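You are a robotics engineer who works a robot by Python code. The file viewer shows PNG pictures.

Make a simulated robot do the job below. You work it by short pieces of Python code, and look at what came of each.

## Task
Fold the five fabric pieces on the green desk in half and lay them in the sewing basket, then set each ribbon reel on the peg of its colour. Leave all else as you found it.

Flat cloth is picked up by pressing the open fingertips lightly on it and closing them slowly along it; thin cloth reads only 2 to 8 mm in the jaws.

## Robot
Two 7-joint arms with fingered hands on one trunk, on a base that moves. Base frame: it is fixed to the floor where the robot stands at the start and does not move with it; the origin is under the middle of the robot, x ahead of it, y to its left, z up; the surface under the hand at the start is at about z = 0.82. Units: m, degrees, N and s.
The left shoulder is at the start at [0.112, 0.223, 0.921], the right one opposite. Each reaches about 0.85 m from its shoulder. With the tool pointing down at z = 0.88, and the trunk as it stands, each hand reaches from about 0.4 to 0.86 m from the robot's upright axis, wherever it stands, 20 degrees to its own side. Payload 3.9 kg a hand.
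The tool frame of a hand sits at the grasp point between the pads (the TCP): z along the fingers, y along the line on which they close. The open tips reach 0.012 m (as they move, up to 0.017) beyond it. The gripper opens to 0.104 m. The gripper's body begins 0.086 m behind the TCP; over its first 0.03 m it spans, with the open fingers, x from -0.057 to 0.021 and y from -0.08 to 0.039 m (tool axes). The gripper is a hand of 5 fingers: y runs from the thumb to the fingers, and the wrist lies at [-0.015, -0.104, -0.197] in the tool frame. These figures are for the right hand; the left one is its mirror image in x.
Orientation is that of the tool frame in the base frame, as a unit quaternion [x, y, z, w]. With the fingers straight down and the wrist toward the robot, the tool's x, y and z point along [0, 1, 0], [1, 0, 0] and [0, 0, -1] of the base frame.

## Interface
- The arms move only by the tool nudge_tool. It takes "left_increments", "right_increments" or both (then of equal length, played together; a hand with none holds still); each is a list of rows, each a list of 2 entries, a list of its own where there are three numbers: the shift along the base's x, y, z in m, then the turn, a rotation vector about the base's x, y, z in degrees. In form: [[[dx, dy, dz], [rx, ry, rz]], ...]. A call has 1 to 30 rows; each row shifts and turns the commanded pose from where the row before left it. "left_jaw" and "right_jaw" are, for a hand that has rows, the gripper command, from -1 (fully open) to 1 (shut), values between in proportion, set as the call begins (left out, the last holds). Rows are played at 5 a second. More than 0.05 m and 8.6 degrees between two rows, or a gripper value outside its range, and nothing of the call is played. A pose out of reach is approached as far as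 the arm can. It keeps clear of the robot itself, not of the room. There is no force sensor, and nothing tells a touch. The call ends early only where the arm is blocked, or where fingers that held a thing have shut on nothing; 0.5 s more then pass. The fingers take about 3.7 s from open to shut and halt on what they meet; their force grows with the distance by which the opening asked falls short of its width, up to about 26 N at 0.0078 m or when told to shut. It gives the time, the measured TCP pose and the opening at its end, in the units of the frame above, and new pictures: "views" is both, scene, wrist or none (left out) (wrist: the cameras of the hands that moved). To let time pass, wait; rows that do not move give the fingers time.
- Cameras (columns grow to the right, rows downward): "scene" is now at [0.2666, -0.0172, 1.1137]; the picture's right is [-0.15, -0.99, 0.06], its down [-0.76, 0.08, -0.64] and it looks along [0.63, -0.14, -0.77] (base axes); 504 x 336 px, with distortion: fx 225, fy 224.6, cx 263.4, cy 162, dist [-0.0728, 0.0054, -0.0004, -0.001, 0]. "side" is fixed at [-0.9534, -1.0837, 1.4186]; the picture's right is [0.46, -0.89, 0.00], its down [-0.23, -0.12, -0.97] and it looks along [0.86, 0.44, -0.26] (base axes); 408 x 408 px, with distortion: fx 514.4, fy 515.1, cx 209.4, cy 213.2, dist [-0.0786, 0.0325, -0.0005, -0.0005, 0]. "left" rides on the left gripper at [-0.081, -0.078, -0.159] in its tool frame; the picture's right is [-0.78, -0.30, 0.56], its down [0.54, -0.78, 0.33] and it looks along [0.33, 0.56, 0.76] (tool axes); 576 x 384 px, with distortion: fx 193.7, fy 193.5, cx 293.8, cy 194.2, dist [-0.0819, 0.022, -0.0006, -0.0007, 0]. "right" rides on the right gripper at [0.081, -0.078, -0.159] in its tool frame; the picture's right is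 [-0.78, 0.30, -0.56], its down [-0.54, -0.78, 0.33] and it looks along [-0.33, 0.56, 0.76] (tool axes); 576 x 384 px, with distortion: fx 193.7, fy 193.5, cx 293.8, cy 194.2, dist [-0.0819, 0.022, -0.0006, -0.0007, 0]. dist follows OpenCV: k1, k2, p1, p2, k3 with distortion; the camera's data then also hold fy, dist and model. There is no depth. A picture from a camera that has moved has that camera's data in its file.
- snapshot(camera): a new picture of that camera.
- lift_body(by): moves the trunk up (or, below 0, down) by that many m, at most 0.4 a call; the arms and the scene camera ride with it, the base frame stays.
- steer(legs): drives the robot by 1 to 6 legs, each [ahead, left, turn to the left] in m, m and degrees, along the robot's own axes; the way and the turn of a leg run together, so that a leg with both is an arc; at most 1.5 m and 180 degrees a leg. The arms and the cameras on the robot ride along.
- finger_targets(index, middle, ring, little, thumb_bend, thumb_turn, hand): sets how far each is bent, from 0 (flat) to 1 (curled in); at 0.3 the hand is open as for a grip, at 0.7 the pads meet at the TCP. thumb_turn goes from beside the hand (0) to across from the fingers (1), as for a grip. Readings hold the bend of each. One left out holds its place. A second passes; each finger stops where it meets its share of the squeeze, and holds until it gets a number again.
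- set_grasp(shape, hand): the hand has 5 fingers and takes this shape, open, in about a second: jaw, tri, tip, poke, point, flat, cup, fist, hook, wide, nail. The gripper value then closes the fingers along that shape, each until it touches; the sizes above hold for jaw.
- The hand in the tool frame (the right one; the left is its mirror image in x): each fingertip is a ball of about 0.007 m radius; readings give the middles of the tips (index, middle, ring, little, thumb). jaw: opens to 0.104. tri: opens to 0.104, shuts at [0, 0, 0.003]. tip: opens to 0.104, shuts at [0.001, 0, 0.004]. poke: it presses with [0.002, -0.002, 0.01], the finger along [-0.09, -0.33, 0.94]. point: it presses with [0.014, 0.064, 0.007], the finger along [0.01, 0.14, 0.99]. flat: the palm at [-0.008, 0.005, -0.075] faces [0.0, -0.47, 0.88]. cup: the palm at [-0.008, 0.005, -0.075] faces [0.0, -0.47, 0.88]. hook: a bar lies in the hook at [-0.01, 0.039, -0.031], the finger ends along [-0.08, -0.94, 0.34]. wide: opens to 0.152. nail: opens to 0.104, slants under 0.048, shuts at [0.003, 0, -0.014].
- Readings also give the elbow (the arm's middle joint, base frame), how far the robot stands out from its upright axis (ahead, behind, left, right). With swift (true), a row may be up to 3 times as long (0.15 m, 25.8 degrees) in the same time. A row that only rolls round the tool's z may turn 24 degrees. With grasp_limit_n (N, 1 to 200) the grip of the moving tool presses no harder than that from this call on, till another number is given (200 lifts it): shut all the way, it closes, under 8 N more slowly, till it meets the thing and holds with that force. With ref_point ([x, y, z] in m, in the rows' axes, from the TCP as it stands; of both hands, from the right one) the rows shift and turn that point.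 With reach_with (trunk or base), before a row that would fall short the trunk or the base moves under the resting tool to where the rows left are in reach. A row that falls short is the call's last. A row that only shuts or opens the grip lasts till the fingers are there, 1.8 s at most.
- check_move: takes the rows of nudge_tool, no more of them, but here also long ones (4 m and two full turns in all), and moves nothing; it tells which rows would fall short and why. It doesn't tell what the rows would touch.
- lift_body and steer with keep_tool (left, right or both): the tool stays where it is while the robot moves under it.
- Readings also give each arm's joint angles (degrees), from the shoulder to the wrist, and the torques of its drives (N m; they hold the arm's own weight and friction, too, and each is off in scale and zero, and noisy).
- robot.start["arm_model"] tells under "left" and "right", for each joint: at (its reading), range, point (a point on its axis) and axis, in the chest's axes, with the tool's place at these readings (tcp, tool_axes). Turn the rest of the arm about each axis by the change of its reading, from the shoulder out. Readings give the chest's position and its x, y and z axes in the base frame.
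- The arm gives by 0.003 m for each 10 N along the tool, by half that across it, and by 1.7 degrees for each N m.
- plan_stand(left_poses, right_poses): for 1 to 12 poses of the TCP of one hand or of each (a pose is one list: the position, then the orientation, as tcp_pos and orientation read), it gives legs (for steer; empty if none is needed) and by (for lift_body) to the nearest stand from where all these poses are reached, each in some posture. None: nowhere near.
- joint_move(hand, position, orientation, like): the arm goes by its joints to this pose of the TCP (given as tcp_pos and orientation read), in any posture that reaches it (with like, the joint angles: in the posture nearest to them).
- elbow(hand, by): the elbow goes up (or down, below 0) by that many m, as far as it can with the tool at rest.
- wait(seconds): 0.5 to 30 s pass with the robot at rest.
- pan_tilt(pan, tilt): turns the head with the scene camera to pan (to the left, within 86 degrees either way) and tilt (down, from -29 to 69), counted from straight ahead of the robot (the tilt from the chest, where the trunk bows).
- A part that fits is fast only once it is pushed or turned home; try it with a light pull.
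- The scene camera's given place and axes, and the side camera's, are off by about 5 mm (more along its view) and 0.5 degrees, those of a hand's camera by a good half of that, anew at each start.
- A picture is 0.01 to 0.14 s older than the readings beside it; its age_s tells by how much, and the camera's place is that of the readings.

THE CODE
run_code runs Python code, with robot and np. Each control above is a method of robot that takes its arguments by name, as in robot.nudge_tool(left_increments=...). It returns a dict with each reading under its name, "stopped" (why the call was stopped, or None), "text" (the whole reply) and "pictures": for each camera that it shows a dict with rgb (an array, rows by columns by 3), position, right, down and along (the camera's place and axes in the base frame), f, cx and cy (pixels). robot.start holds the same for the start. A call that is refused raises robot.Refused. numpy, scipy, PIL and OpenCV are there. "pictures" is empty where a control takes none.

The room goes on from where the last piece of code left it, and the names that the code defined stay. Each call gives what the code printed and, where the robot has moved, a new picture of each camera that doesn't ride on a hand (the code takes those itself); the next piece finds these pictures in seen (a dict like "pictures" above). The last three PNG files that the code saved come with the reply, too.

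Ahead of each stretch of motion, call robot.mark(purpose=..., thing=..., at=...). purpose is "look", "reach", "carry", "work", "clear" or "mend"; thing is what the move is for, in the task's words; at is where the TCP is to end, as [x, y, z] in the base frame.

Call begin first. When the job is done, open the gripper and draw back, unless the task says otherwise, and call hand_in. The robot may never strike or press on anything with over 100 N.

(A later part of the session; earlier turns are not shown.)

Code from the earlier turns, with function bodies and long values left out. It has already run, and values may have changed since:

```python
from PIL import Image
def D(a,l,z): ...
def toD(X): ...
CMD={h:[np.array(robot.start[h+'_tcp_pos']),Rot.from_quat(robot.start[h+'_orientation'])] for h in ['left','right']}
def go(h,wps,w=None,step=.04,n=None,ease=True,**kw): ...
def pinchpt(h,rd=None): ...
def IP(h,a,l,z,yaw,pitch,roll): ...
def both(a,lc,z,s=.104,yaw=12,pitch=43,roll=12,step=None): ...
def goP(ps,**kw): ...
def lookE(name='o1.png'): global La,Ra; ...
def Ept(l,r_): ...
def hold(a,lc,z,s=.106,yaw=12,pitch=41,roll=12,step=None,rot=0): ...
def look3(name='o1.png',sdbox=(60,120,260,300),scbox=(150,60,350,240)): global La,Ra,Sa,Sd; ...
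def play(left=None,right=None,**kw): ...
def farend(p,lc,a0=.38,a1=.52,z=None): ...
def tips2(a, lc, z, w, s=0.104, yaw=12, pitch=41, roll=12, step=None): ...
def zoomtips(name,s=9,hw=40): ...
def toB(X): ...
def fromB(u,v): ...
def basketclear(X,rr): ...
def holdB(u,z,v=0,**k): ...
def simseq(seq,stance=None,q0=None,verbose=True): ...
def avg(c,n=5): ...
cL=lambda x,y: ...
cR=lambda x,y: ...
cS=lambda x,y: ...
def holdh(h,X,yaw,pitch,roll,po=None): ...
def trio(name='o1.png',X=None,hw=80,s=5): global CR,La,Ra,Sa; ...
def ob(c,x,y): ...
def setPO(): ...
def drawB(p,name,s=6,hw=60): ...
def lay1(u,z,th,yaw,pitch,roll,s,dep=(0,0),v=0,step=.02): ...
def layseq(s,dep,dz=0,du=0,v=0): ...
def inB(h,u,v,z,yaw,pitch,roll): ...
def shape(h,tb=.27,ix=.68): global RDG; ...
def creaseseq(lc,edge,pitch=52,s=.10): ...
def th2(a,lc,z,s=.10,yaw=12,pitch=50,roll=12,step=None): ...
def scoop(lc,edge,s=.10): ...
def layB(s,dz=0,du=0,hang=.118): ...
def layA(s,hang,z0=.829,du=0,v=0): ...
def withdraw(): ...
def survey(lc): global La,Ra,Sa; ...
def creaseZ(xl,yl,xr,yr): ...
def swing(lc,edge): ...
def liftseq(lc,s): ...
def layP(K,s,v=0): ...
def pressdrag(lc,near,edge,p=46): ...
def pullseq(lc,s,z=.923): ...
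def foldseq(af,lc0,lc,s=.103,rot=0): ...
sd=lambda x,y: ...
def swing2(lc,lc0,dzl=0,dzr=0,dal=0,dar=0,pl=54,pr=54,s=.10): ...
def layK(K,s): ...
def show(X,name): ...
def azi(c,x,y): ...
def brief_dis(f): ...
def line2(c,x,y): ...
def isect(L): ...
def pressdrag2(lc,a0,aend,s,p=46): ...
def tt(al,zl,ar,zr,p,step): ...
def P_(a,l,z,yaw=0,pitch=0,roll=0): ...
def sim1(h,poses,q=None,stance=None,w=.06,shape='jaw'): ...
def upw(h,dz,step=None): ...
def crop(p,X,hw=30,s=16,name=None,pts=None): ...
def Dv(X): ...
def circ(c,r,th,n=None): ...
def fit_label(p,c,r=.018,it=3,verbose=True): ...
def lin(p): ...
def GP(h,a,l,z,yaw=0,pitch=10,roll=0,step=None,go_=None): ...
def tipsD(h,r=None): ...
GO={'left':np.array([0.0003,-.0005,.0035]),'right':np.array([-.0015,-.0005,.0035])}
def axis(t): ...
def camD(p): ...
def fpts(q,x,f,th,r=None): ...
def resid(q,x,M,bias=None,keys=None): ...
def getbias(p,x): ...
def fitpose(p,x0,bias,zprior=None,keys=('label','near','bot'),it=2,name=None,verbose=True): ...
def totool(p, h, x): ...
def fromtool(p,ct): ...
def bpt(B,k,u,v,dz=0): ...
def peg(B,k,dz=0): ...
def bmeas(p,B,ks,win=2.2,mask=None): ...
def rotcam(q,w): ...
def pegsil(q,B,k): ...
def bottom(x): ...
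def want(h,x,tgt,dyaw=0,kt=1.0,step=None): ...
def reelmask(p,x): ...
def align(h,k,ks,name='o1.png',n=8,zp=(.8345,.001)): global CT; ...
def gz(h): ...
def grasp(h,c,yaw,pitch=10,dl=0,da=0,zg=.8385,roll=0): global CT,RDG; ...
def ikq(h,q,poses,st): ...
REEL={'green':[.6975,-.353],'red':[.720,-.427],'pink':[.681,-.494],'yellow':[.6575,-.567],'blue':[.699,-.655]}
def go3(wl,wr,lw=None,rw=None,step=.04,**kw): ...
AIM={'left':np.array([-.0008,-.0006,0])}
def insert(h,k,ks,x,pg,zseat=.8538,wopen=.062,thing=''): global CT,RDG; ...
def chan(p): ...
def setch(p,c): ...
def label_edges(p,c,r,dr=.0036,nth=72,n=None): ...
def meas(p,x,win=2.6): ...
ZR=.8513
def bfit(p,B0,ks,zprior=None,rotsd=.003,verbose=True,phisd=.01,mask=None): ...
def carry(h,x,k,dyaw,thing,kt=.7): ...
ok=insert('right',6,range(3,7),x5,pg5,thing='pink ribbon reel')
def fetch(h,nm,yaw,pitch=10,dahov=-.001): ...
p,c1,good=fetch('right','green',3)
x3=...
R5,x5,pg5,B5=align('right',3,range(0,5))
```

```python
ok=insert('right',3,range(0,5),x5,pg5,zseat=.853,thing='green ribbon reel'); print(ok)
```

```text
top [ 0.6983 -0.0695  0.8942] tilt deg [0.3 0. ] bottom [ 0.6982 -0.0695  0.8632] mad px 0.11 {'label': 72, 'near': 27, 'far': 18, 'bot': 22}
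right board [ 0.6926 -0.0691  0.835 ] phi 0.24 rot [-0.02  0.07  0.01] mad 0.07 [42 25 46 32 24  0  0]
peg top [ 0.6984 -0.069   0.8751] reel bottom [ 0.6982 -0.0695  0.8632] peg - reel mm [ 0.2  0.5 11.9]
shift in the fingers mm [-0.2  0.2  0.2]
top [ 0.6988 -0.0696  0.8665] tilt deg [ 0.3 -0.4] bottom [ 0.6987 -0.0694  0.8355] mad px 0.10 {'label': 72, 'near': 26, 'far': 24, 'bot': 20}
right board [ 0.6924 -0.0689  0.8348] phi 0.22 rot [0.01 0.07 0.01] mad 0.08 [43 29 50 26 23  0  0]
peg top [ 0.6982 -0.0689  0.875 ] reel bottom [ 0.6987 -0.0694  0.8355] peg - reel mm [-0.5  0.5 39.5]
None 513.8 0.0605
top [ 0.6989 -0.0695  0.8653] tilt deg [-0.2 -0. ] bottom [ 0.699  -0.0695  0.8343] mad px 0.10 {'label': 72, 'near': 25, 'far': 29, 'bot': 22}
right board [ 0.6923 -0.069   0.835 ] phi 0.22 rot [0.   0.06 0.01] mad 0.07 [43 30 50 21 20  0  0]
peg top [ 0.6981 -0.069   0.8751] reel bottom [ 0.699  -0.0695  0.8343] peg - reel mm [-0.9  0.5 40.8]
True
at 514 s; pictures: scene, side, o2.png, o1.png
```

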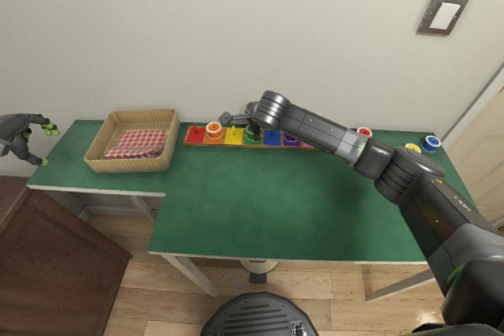

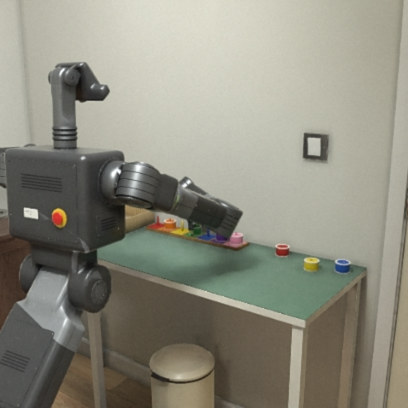

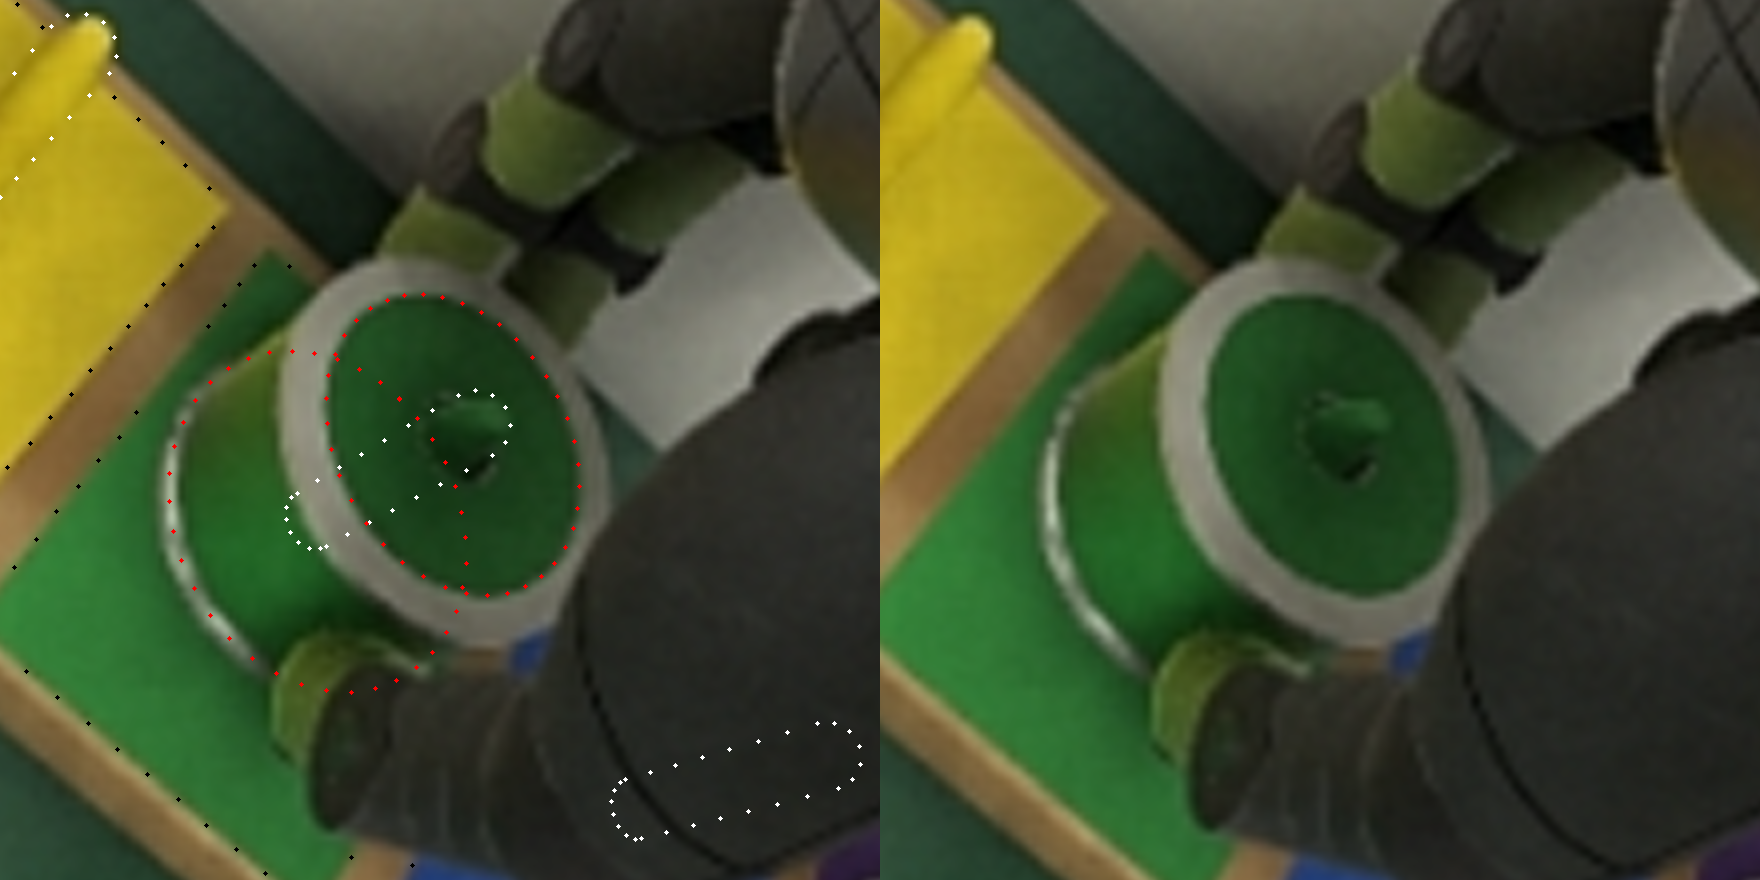

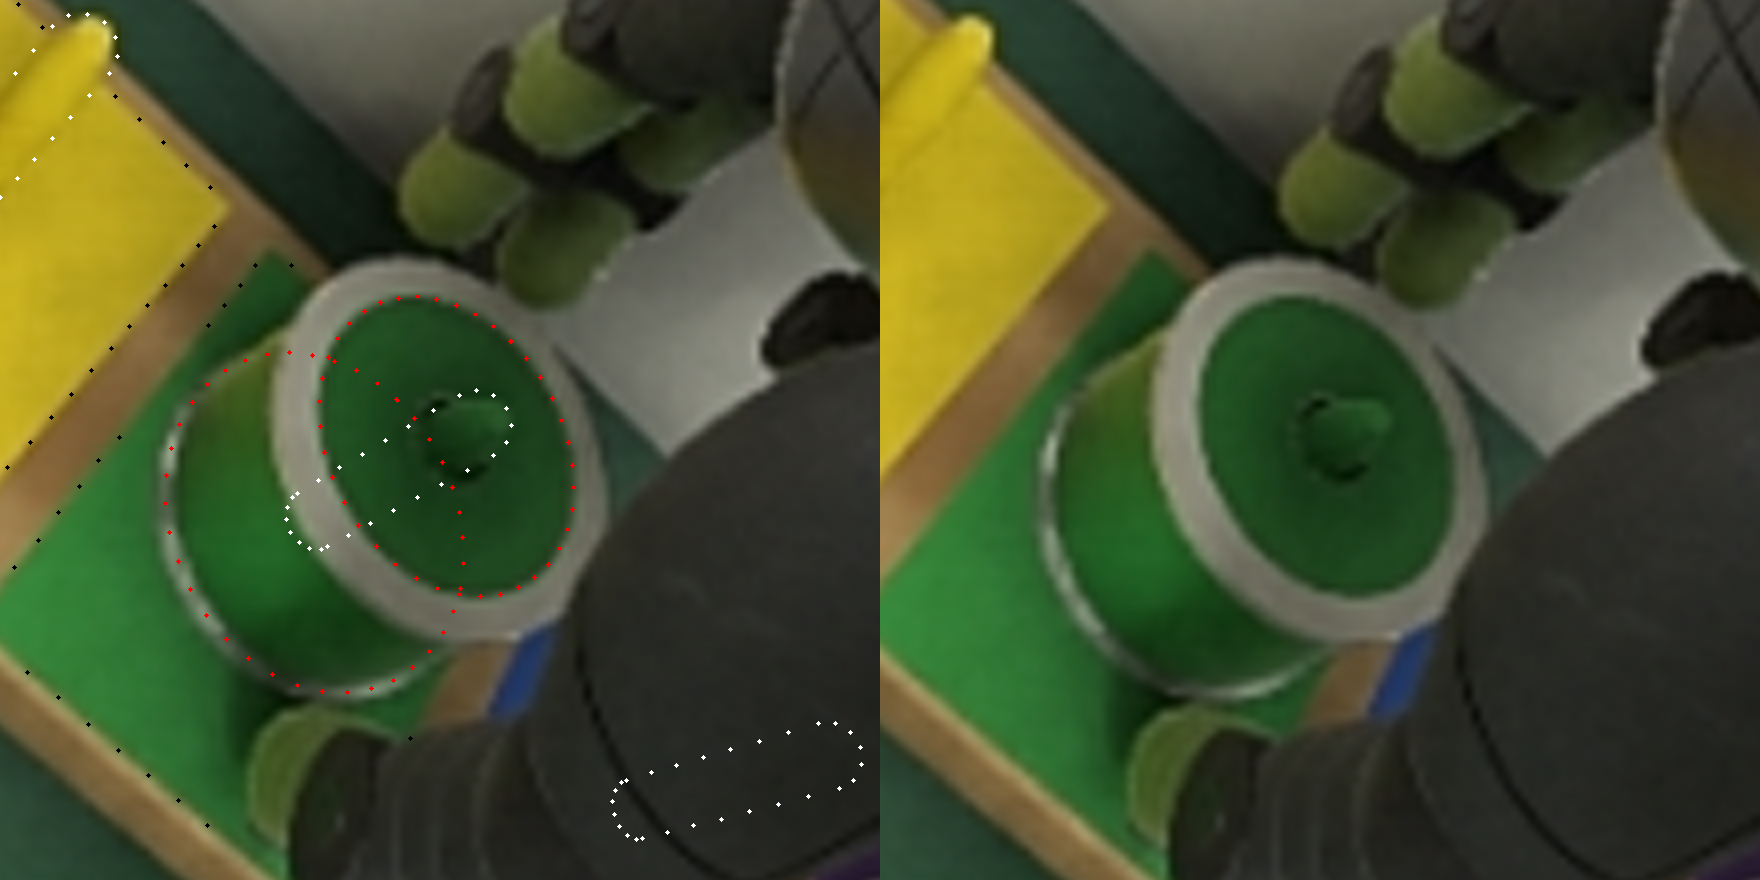

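```python
OFFR=np.array([.0009,-.0011,0]); AIM['right']=np.array([.0005,-.0004,0])
REEL['yellow']=[.6545,-.571]
p,c1,good=fetch('right','yellow',-4)
if good: P2,P3,x2,x3=grasp('right',c1,-4,dl=-.0004,da=-.0004)
```

```text
r [ 0.698 -0.071  0.893] q [68, 20, -67, 84, 29, -70, 54] e0.000 el [0.43, -0.39, 1.03] lamp 1.12 wall 0.020 bask 0.235
r [ 0.691 -0.111  0.914] q [68, 26, -66, 91, 29, -74, 56] e0.000 el [0.42, -0.42, 1.03] lamp 1.15 wall 0.026 bask 0.272
r [ 0.645 -0.501  0.916] q [53, 81, -56, 103, 53, -47, 44] e0.000 el [0.23, -0.64, 1.12] lamp 1.37 wall 0.070 bask 0.600
r [ 0.651 -0.555  0.901] q [51, 83, -58, 96, 57, -40, 39] e0.000 el [0.23, -0.64, 1.12] lamp 1.37 wall 0.063 bask 0.642
r [ 0.654 -0.572  0.883] q [50, 82, -59, 92, 58, -36, 36] e0.000 el [0.23, -0.64, 1.12] lamp 1.37 wall 0.060 bask 0.653
right w 0.0605 bend [0.46, 0.46, 0.95, 0.96, 0.48, 1.0] tool [[0.009, 0.0383, 0.0041], [-0.0085, 0.0373, 0.0041], [0.0007, -0.0396, 0.0036]]
   desk [[0.6929, -0.5643, 0.8857], [0.6907, -0.5817, 0.8855], [0.6158, -0.5671, 0.8723]] err [0.0001 0.0012 0.0003] rot [ 0.2  -0.28 -0.07]
right centre [ 0.6535 -0.5714  0.8513] r 0.0188 rms 0.12 72
right w 0.0605 bend [0.46, 0.46, 0.95, 0.96, 0.48, 1.0] tool [[0.009, 0.0383, 0.0041], [-0.0085, 0.0373, 0.0041], [0.0007, -0.0396, 0.0036]]
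   desk [[0.6927, -0.5647, 0.8453], [0.6905, -0.5821, 0.8451], [0.6156, -0.5675, 0.8319]] err [0.0004 0.0012 0.0004] rot [ 0.2  -0.28 -0.07]
right centre [ 0.6532 -0.5719  0.8513] r 0.0188 rms 0.11 72
{'label': 0.08, 'near': -0.45, 'far': -0.21, 'bot': 0.11}
None 522.1
right w 0.0408 bend [0.54, 0.55, 0.99, 1.0, 0.55, 1.0] tool [[0.0091, 0.0275, 0.0036], [-0.0088, 0.0275, 0.0038], [-0.0003, -0.0286, 0.0033]]
   desk [[0.6819, -0.5638, 0.8443], [0.6806, -0.5817, 0.844], [0.6261, -0.5693, 0.8346]] err [0.0002 0.0012 0.0008] rot [ 0.2  -0.28 -0.07]
top [ 0.6537 -0.5719  0.8516] tilt deg [-1.6  0.4] bottom [ 0.6546 -0.5722  0.8206] mad px 0.08 {'label': 72, 'near': 28, 'far': 23, 'bot': 20}
at 522 s; pictures: scene, side, o2.png, o1.png
```

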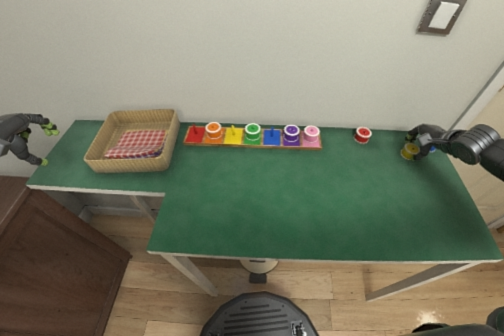

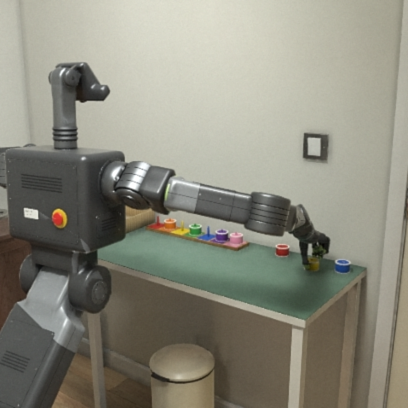

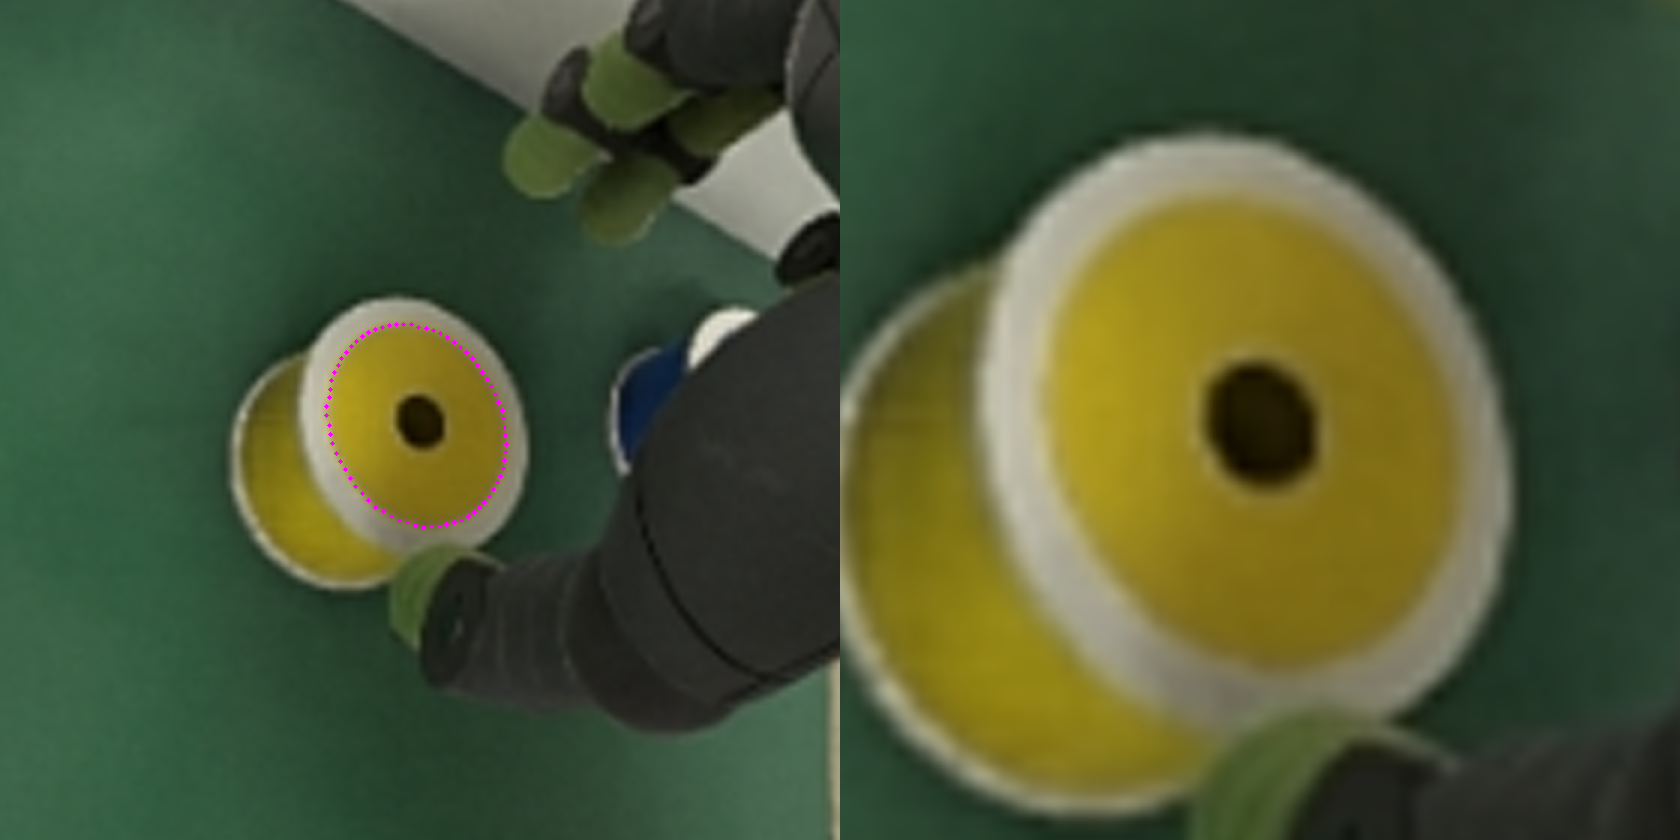

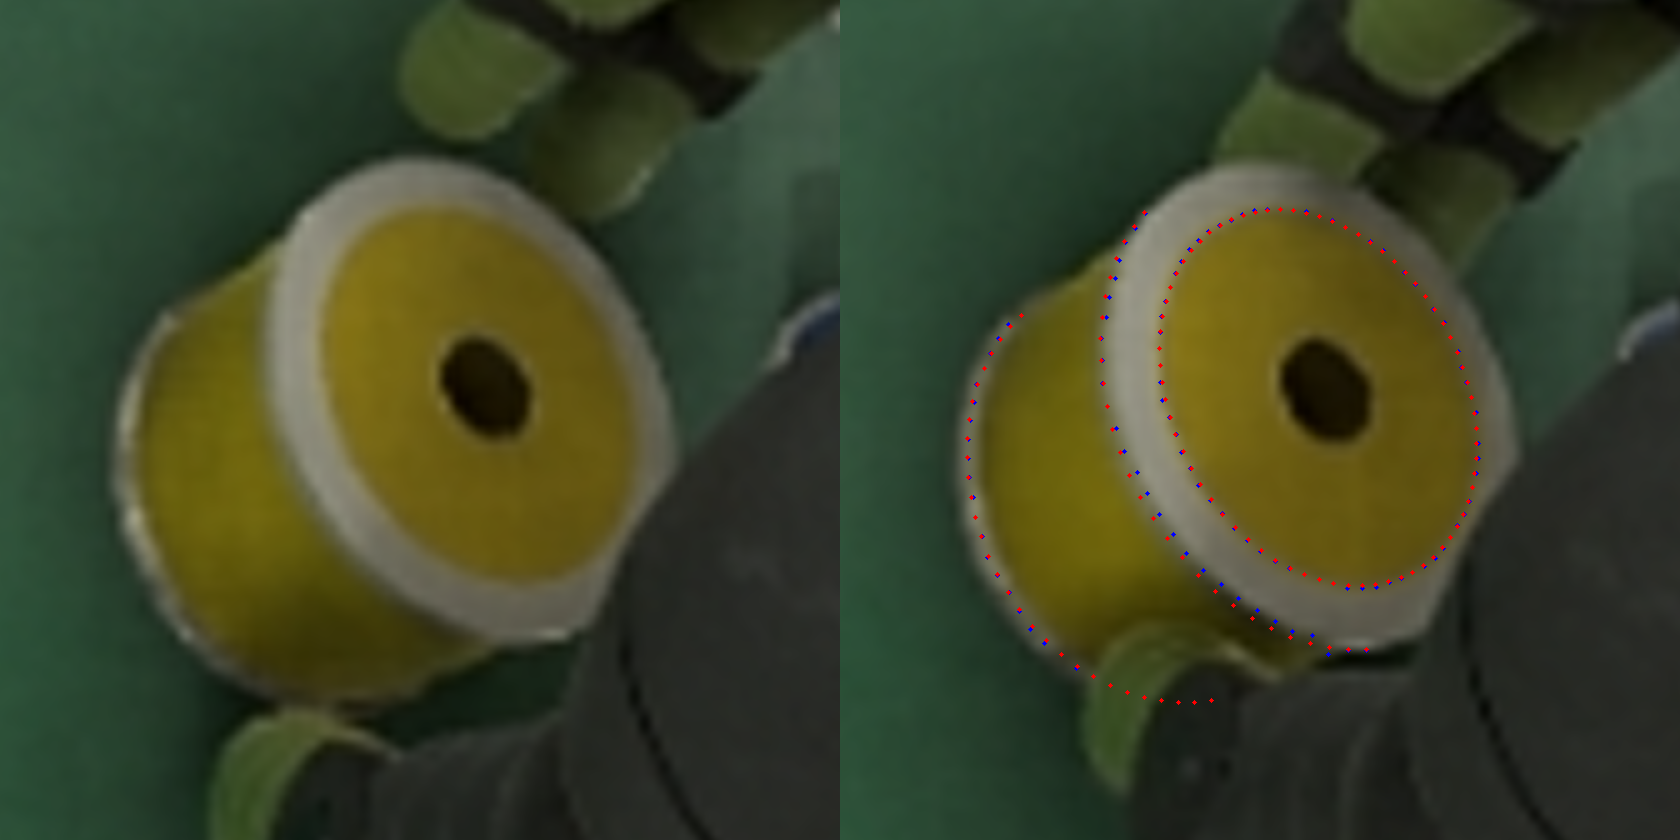

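```python
carry('right',x3,2,20,'yellow ribbon reel',kt=.9)
R5,x5,pg5,B5=align('right',2,range(0,4))
```

```text
r [ 0.651 -0.57   0.878] q [49, 82, -58, 93, 57, -36, 38] e0.000 el [0.23, -0.65, 1.12] lamp 1.37 wall 0.067 bask 0.651
r [ 0.646 -0.522  0.913] q [52, 82, -56, 100, 58, -44, 37] e0.000 el [0.23, -0.65, 1.12] lamp 1.37 wall 0.073 bask 0.621
r [ 0.684 -0.082  0.925] q [70, 21, -65, 89, 31, -77, 55] e0.000 el [0.43, -0.39, 1.04] lamp 1.12 wall 0.037 bask 0.252
r [ 0.695 -0.02   0.92 ] q [72, 12, -67, 78, 30, -73, 53] e0.000 el [0.44, -0.34, 1.04] lamp 1.07 wall 0.026 bask 0.190
r [ 0.698 -0.008  0.907] q [71, 9, -68, 74, 29, -71, 53] e0.000 el [0.44, -0.33, 1.04] lamp 1.06 wall 0.024 bask 0.176
right w 0.0401 bend [0.54, 0.55, 1.0, 1.0, 0.55, 1.0] tool [[0.0091, 0.0275, 0.0036], [-0.0094, 0.0266, 0.0034], [-0.0003, -0.0286, 0.0033]]
   desk [[0.7221, 0.0094, 0.9081], [0.7264, -0.0086, 0.9081], [0.6714, -0.0149, 0.9]] err [0.0004 0.0008 0.0003] rot [-0.08 -0.02  0.05]
top [ 0.6981 -0.0075  0.9169] tilt deg [0.5 0.5] bottom [ 0.6978 -0.0078  0.8859] mad px 0.11 {'label': 72, 'near': 28, 'far': 15, 'bot': 20}
right board [ 0.692  -0.0694  0.8348] phi 0.33 rot [ 0.    0.01 -0.01] mad 0.08 [41 24 34 25  0  0  0]
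peg top [ 0.6972 -0.0074  0.8748] reel bottom [ 0.6978 -0.0078  0.8859] peg - reel mm [ -0.6   0.4 -11.1]
at 528 s; pictures: scene, side, o1.png
```

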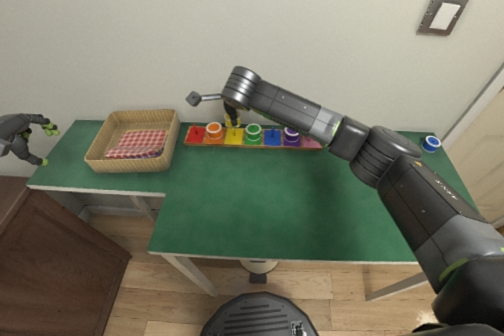

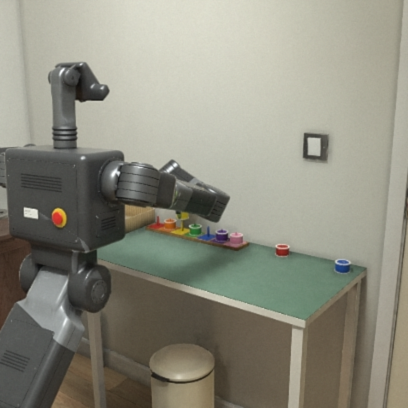

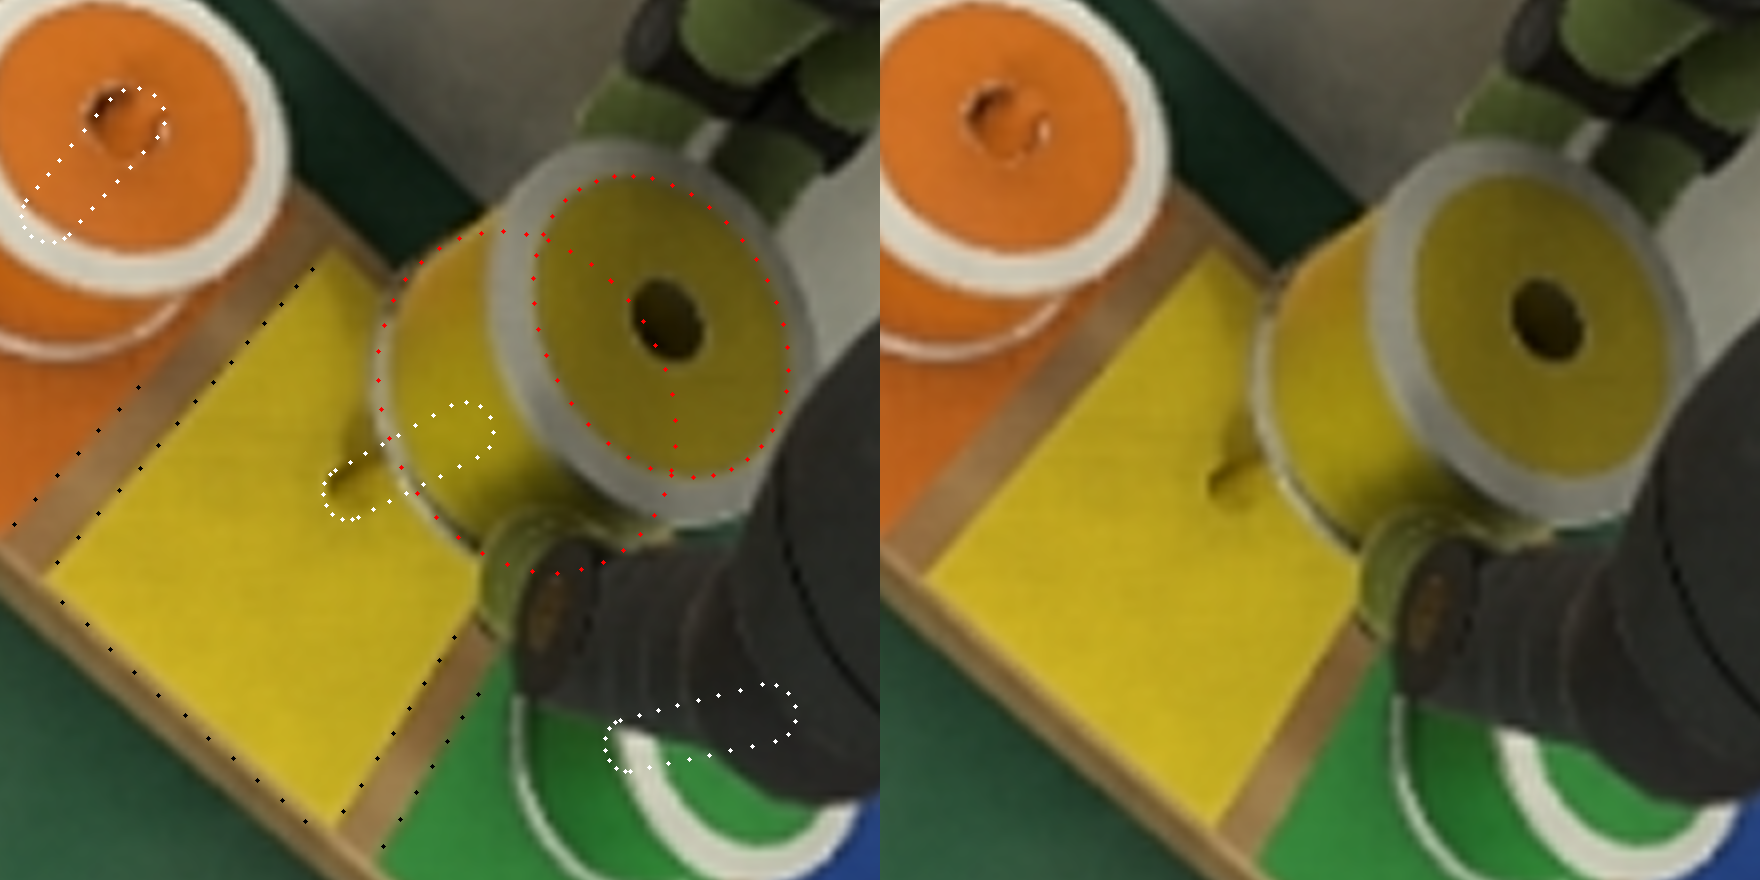

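```python
ok=insert('right',2,range(0,4),x5,pg5+[.0003,0,0],zseat=.853,thing='yellow ribbon reel'); print(ok)
Sa=avg('scene',8); setch(Sa,[.699,-.657,.852]); cb,_,_=fit_label(Sa,[.699,-.657,.852]); crop(Sa,cb,20,20,name='s0.png');
```

```text
top [ 0.6975 -0.0076  0.8938] tilt deg [ 0.3 -0.4] bottom [ 0.6973 -0.0074  0.8628] mad px 0.12 {'label': 72, 'near': 27, 'far': 14, 'bot': 23}
right board [ 0.6922 -0.0686  0.8348] phi 0.45 rot [ 0.04  0.01 -0.04] mad 0.11 [47 26 32 23  0  0  0]
peg top [ 0.6974 -0.0066  0.8748] reel bottom [ 0.6973 -0.0074  0.8628] peg - reel mm [ 0.1  0.9 12. ]
shift in the fingers mm [-0.2  0.3  0.1]
top [ 0.6982 -0.0078  0.8655] tilt deg [-0.2  0.1] bottom [ 0.6983 -0.0078  0.8345] mad px 0.11 {'label': 72, 'near': 28, 'far': 23, 'bot': 21}
right board [ 0.6925 -0.069   0.8345] phi 0.23 rot [-0.03  0.04  0.01] mad 0.08 [47 26 25 21  0  0  0]
peg top [ 0.6979 -0.0069  0.8746] reel bottom [ 0.6983 -0.0078  0.8345] peg - reel mm [-0.4  0.9 40. ]
None 532.4 0.0619
top [ 0.6982 -0.0077  0.8652] tilt deg [-0.5  0.9] bottom [ 0.6984 -0.0082  0.8342] mad px 0.11 {'label': 72, 'near': 28, 'far': 23, 'bot': 28}
right board [ 0.6924 -0.0689  0.8351] phi 0.22 rot [-0.04  0.05  0.01] mad 0.08 [48 25 21 19  0  0  0]
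peg top [ 0.6979 -0.0068  0.8751] reel bottom [ 0.6984 -0.0082  0.8342] peg - reel mm [-0.6  1.4 40.9]
True
scene centre [ 0.6946 -0.6561  0.852 ] r 0.0176 rms 0.39 72
at 532 s; pictures: scene, side, o2.png, o1.png, s0.png
```

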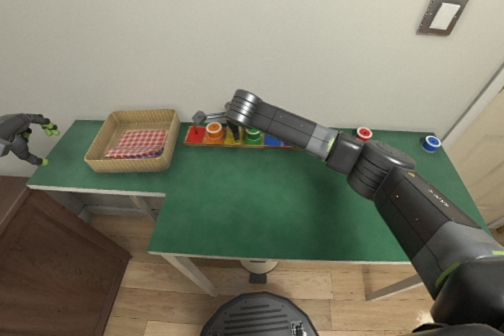

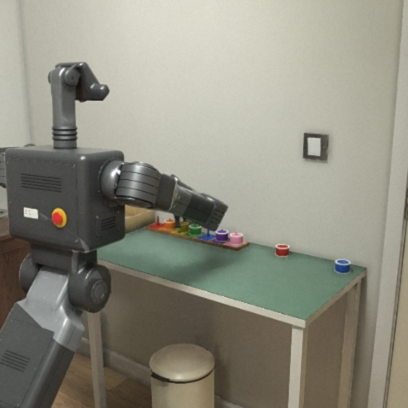

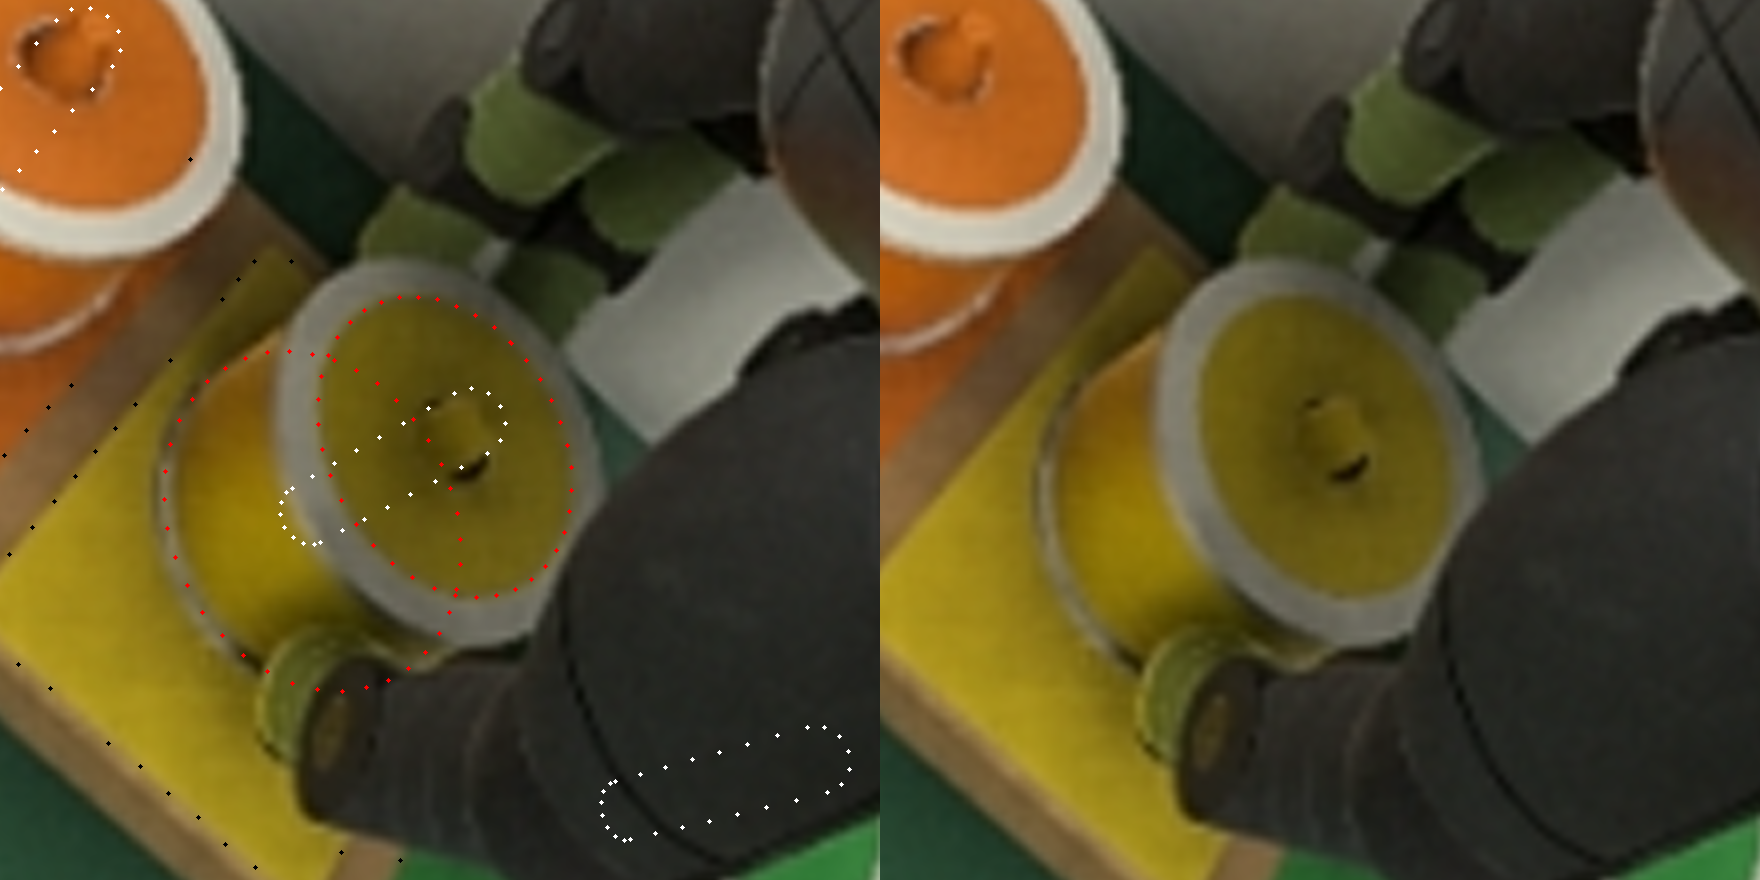

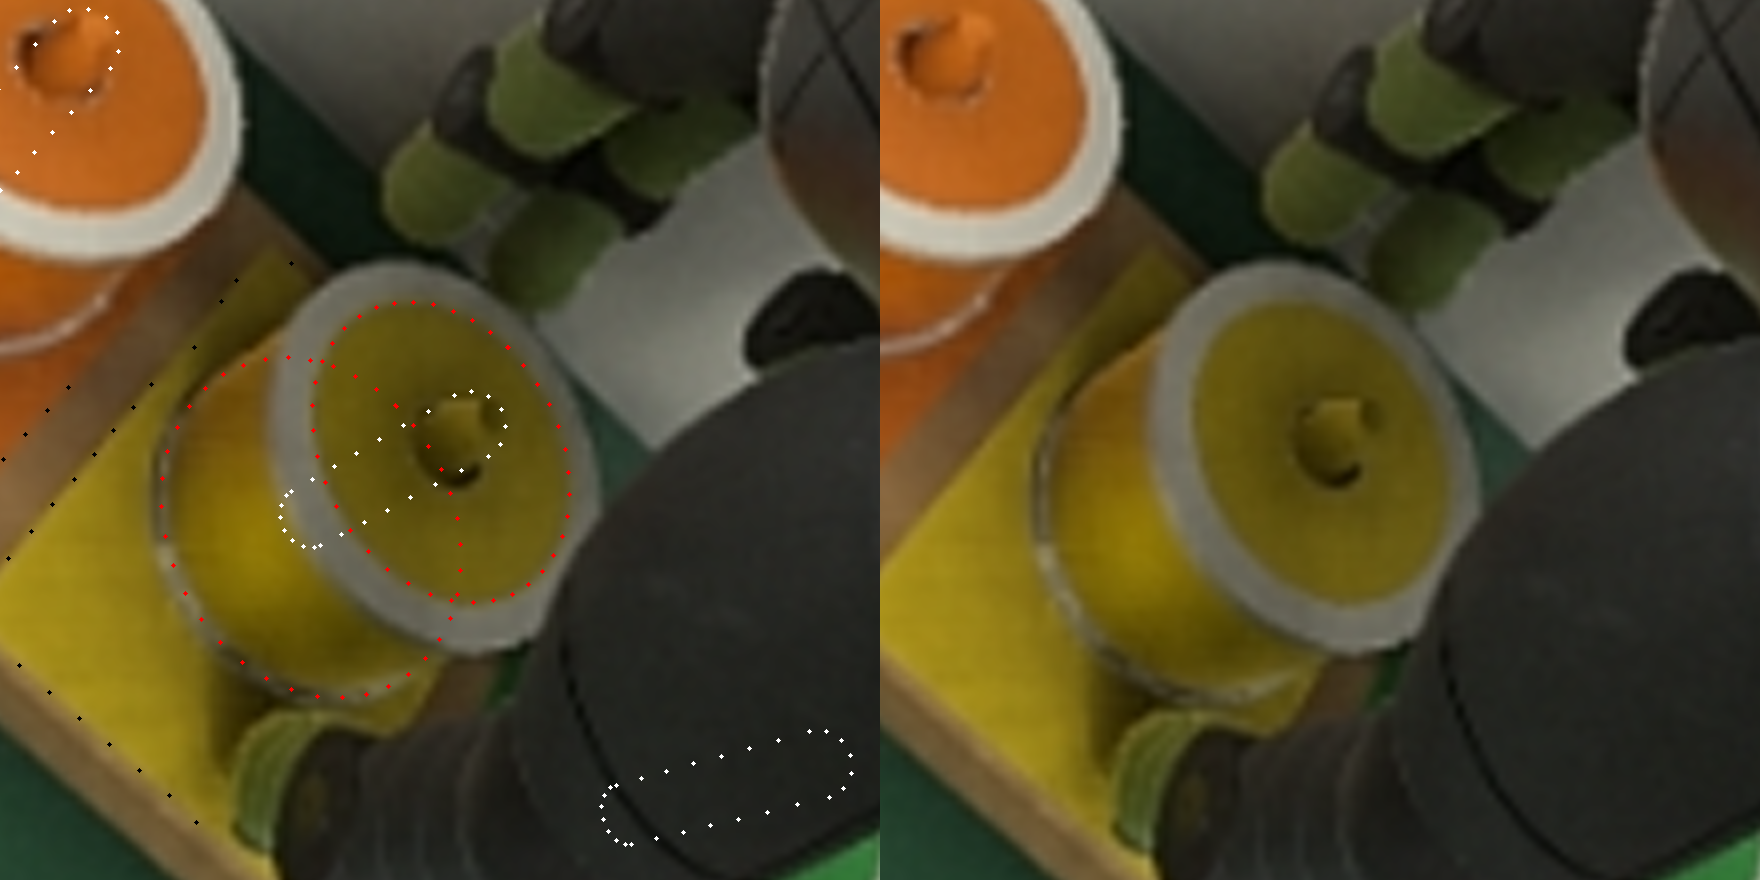

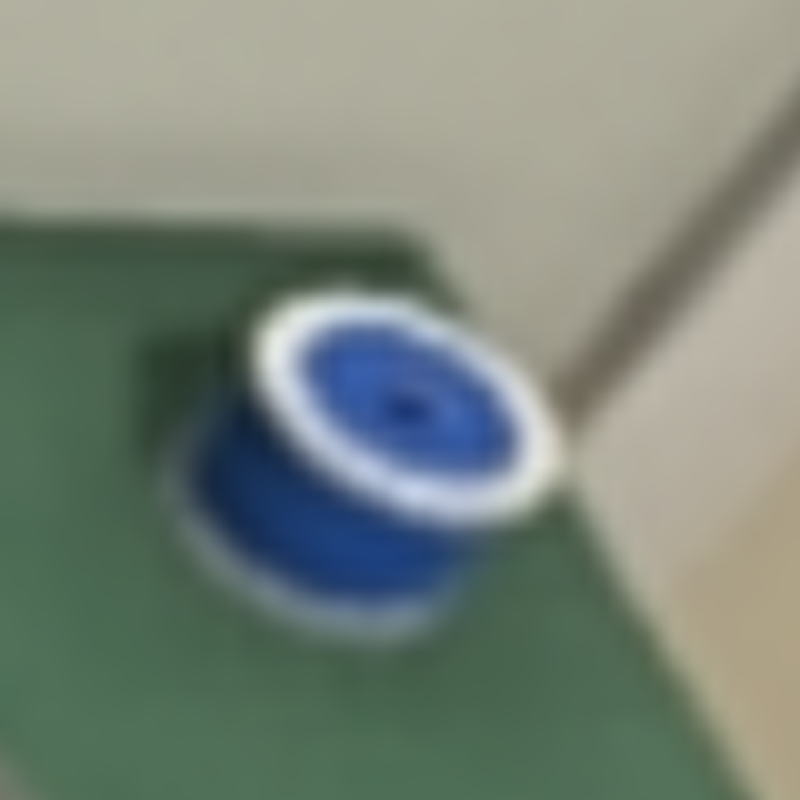

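```python
AIM['right']=np.array([.0004,-.0002,0]); OFFR=np.array([.0005,-.0009,0])
REEL['blue']=[.696,-.658]
p,c1,good=fetch('right','blue',-12)
if good: P2,P3,x2,x3=grasp('right',c1,-12,dl=-.0006,da=-.0006)
```

```text
r [ 0.697 -0.008  0.893] q [70, 10, -69, 75, 28, -69, 55] e0.000 el [0.44, -0.33, 1.03] lamp 1.06 wall 0.021 bask 0.173
r [ 0.69  -0.048  0.914] q [70, 16, -68, 84, 27, -76, 59] e0.000 el [0.44, -0.36, 1.04] lamp 1.09 wall 0.027 bask 0.217
r [ 0.68  -0.588  0.916] q [55, 79, -56, 86, 61, -43, 32] e0.000 el [0.24, -0.64, 1.12] lamp 1.36 wall 0.034 bask 0.671
r [ 0.692 -0.642  0.901] q [55, 77, -56, 75, 64, -40, 26] e0.000 el [0.25, -0.63, 1.11] lamp 1.36 wall 0.022 bask 0.713
r [ 0.695 -0.659  0.883] q [54, 75, -57, 70, 68, -37, 21] e0.000 el [0.26, -0.63, 1.1] lamp 1.35 wall 0.019 bask 0.725
right w 0.0622 bend [0.46, 0.46, 0.95, 0.96, 0.46, 1.0] tool [[0.0089, 0.0381, 0.0038], [-0.0091, 0.0379, 0.0042], [0.0002, -0.0395, 0.0037]]
   desk [[0.734, -0.6583, 0.8861], [0.7302, -0.6759, 0.8856], [0.6574, -0.6511, 0.8727]] err [-0.0005 -0.0003  0.0006] rot [0.12 0.01 0.19]
right centre [ 0.6944 -0.6594  0.8513] r 0.0188 rms 0.13 72
right w 0.0622 bend [0.46, 0.46, 0.95, 0.96, 0.46, 1.0] tool [[0.0089, 0.0381, 0.0038], [-0.0091, 0.0379, 0.0042], [0.0002, -0.0395, 0.0037]]
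   desk [[0.7328, -0.6605, 0.8455], [0.729, -0.6781, 0.845], [0.6562, -0.6534, 0.8321]] err [-0.0005 -0.001   0.0005] rot [0.12 0.01 0.19]
right centre [ 0.6942 -0.6592  0.8513] r 0.0188 rms 0.12 72
{'label': 0.12, 'near': 0.25, 'far': -0.31, 'bot': -0.03}
None 542.1
right w 0.0398 bend [0.54, 0.56, 1.0, 1.0, 0.55, 1.0] tool [[0.0088, 0.027, 0.0043], [-0.0087, 0.0255, 0.0044], [-0.0006, -0.0302, 0.0028]]
   desk [[0.7228, -0.6572, 0.843], [0.7178, -0.674, 0.8426], [0.6655, -0.6548, 0.8345]] err [0.0002 0.0002 0.0004] rot [0.12 0.01 0.19]
top [ 0.6937 -0.6582  0.8518] tilt deg [-0.4 -0.1] bottom [ 0.6939 -0.6582  0.8208] mad px 0.12 {'label': 72, 'near': 28, 'far': 31, 'bot': 21}
at 542 s; pictures: scene, side, o2.png, o1.png
```

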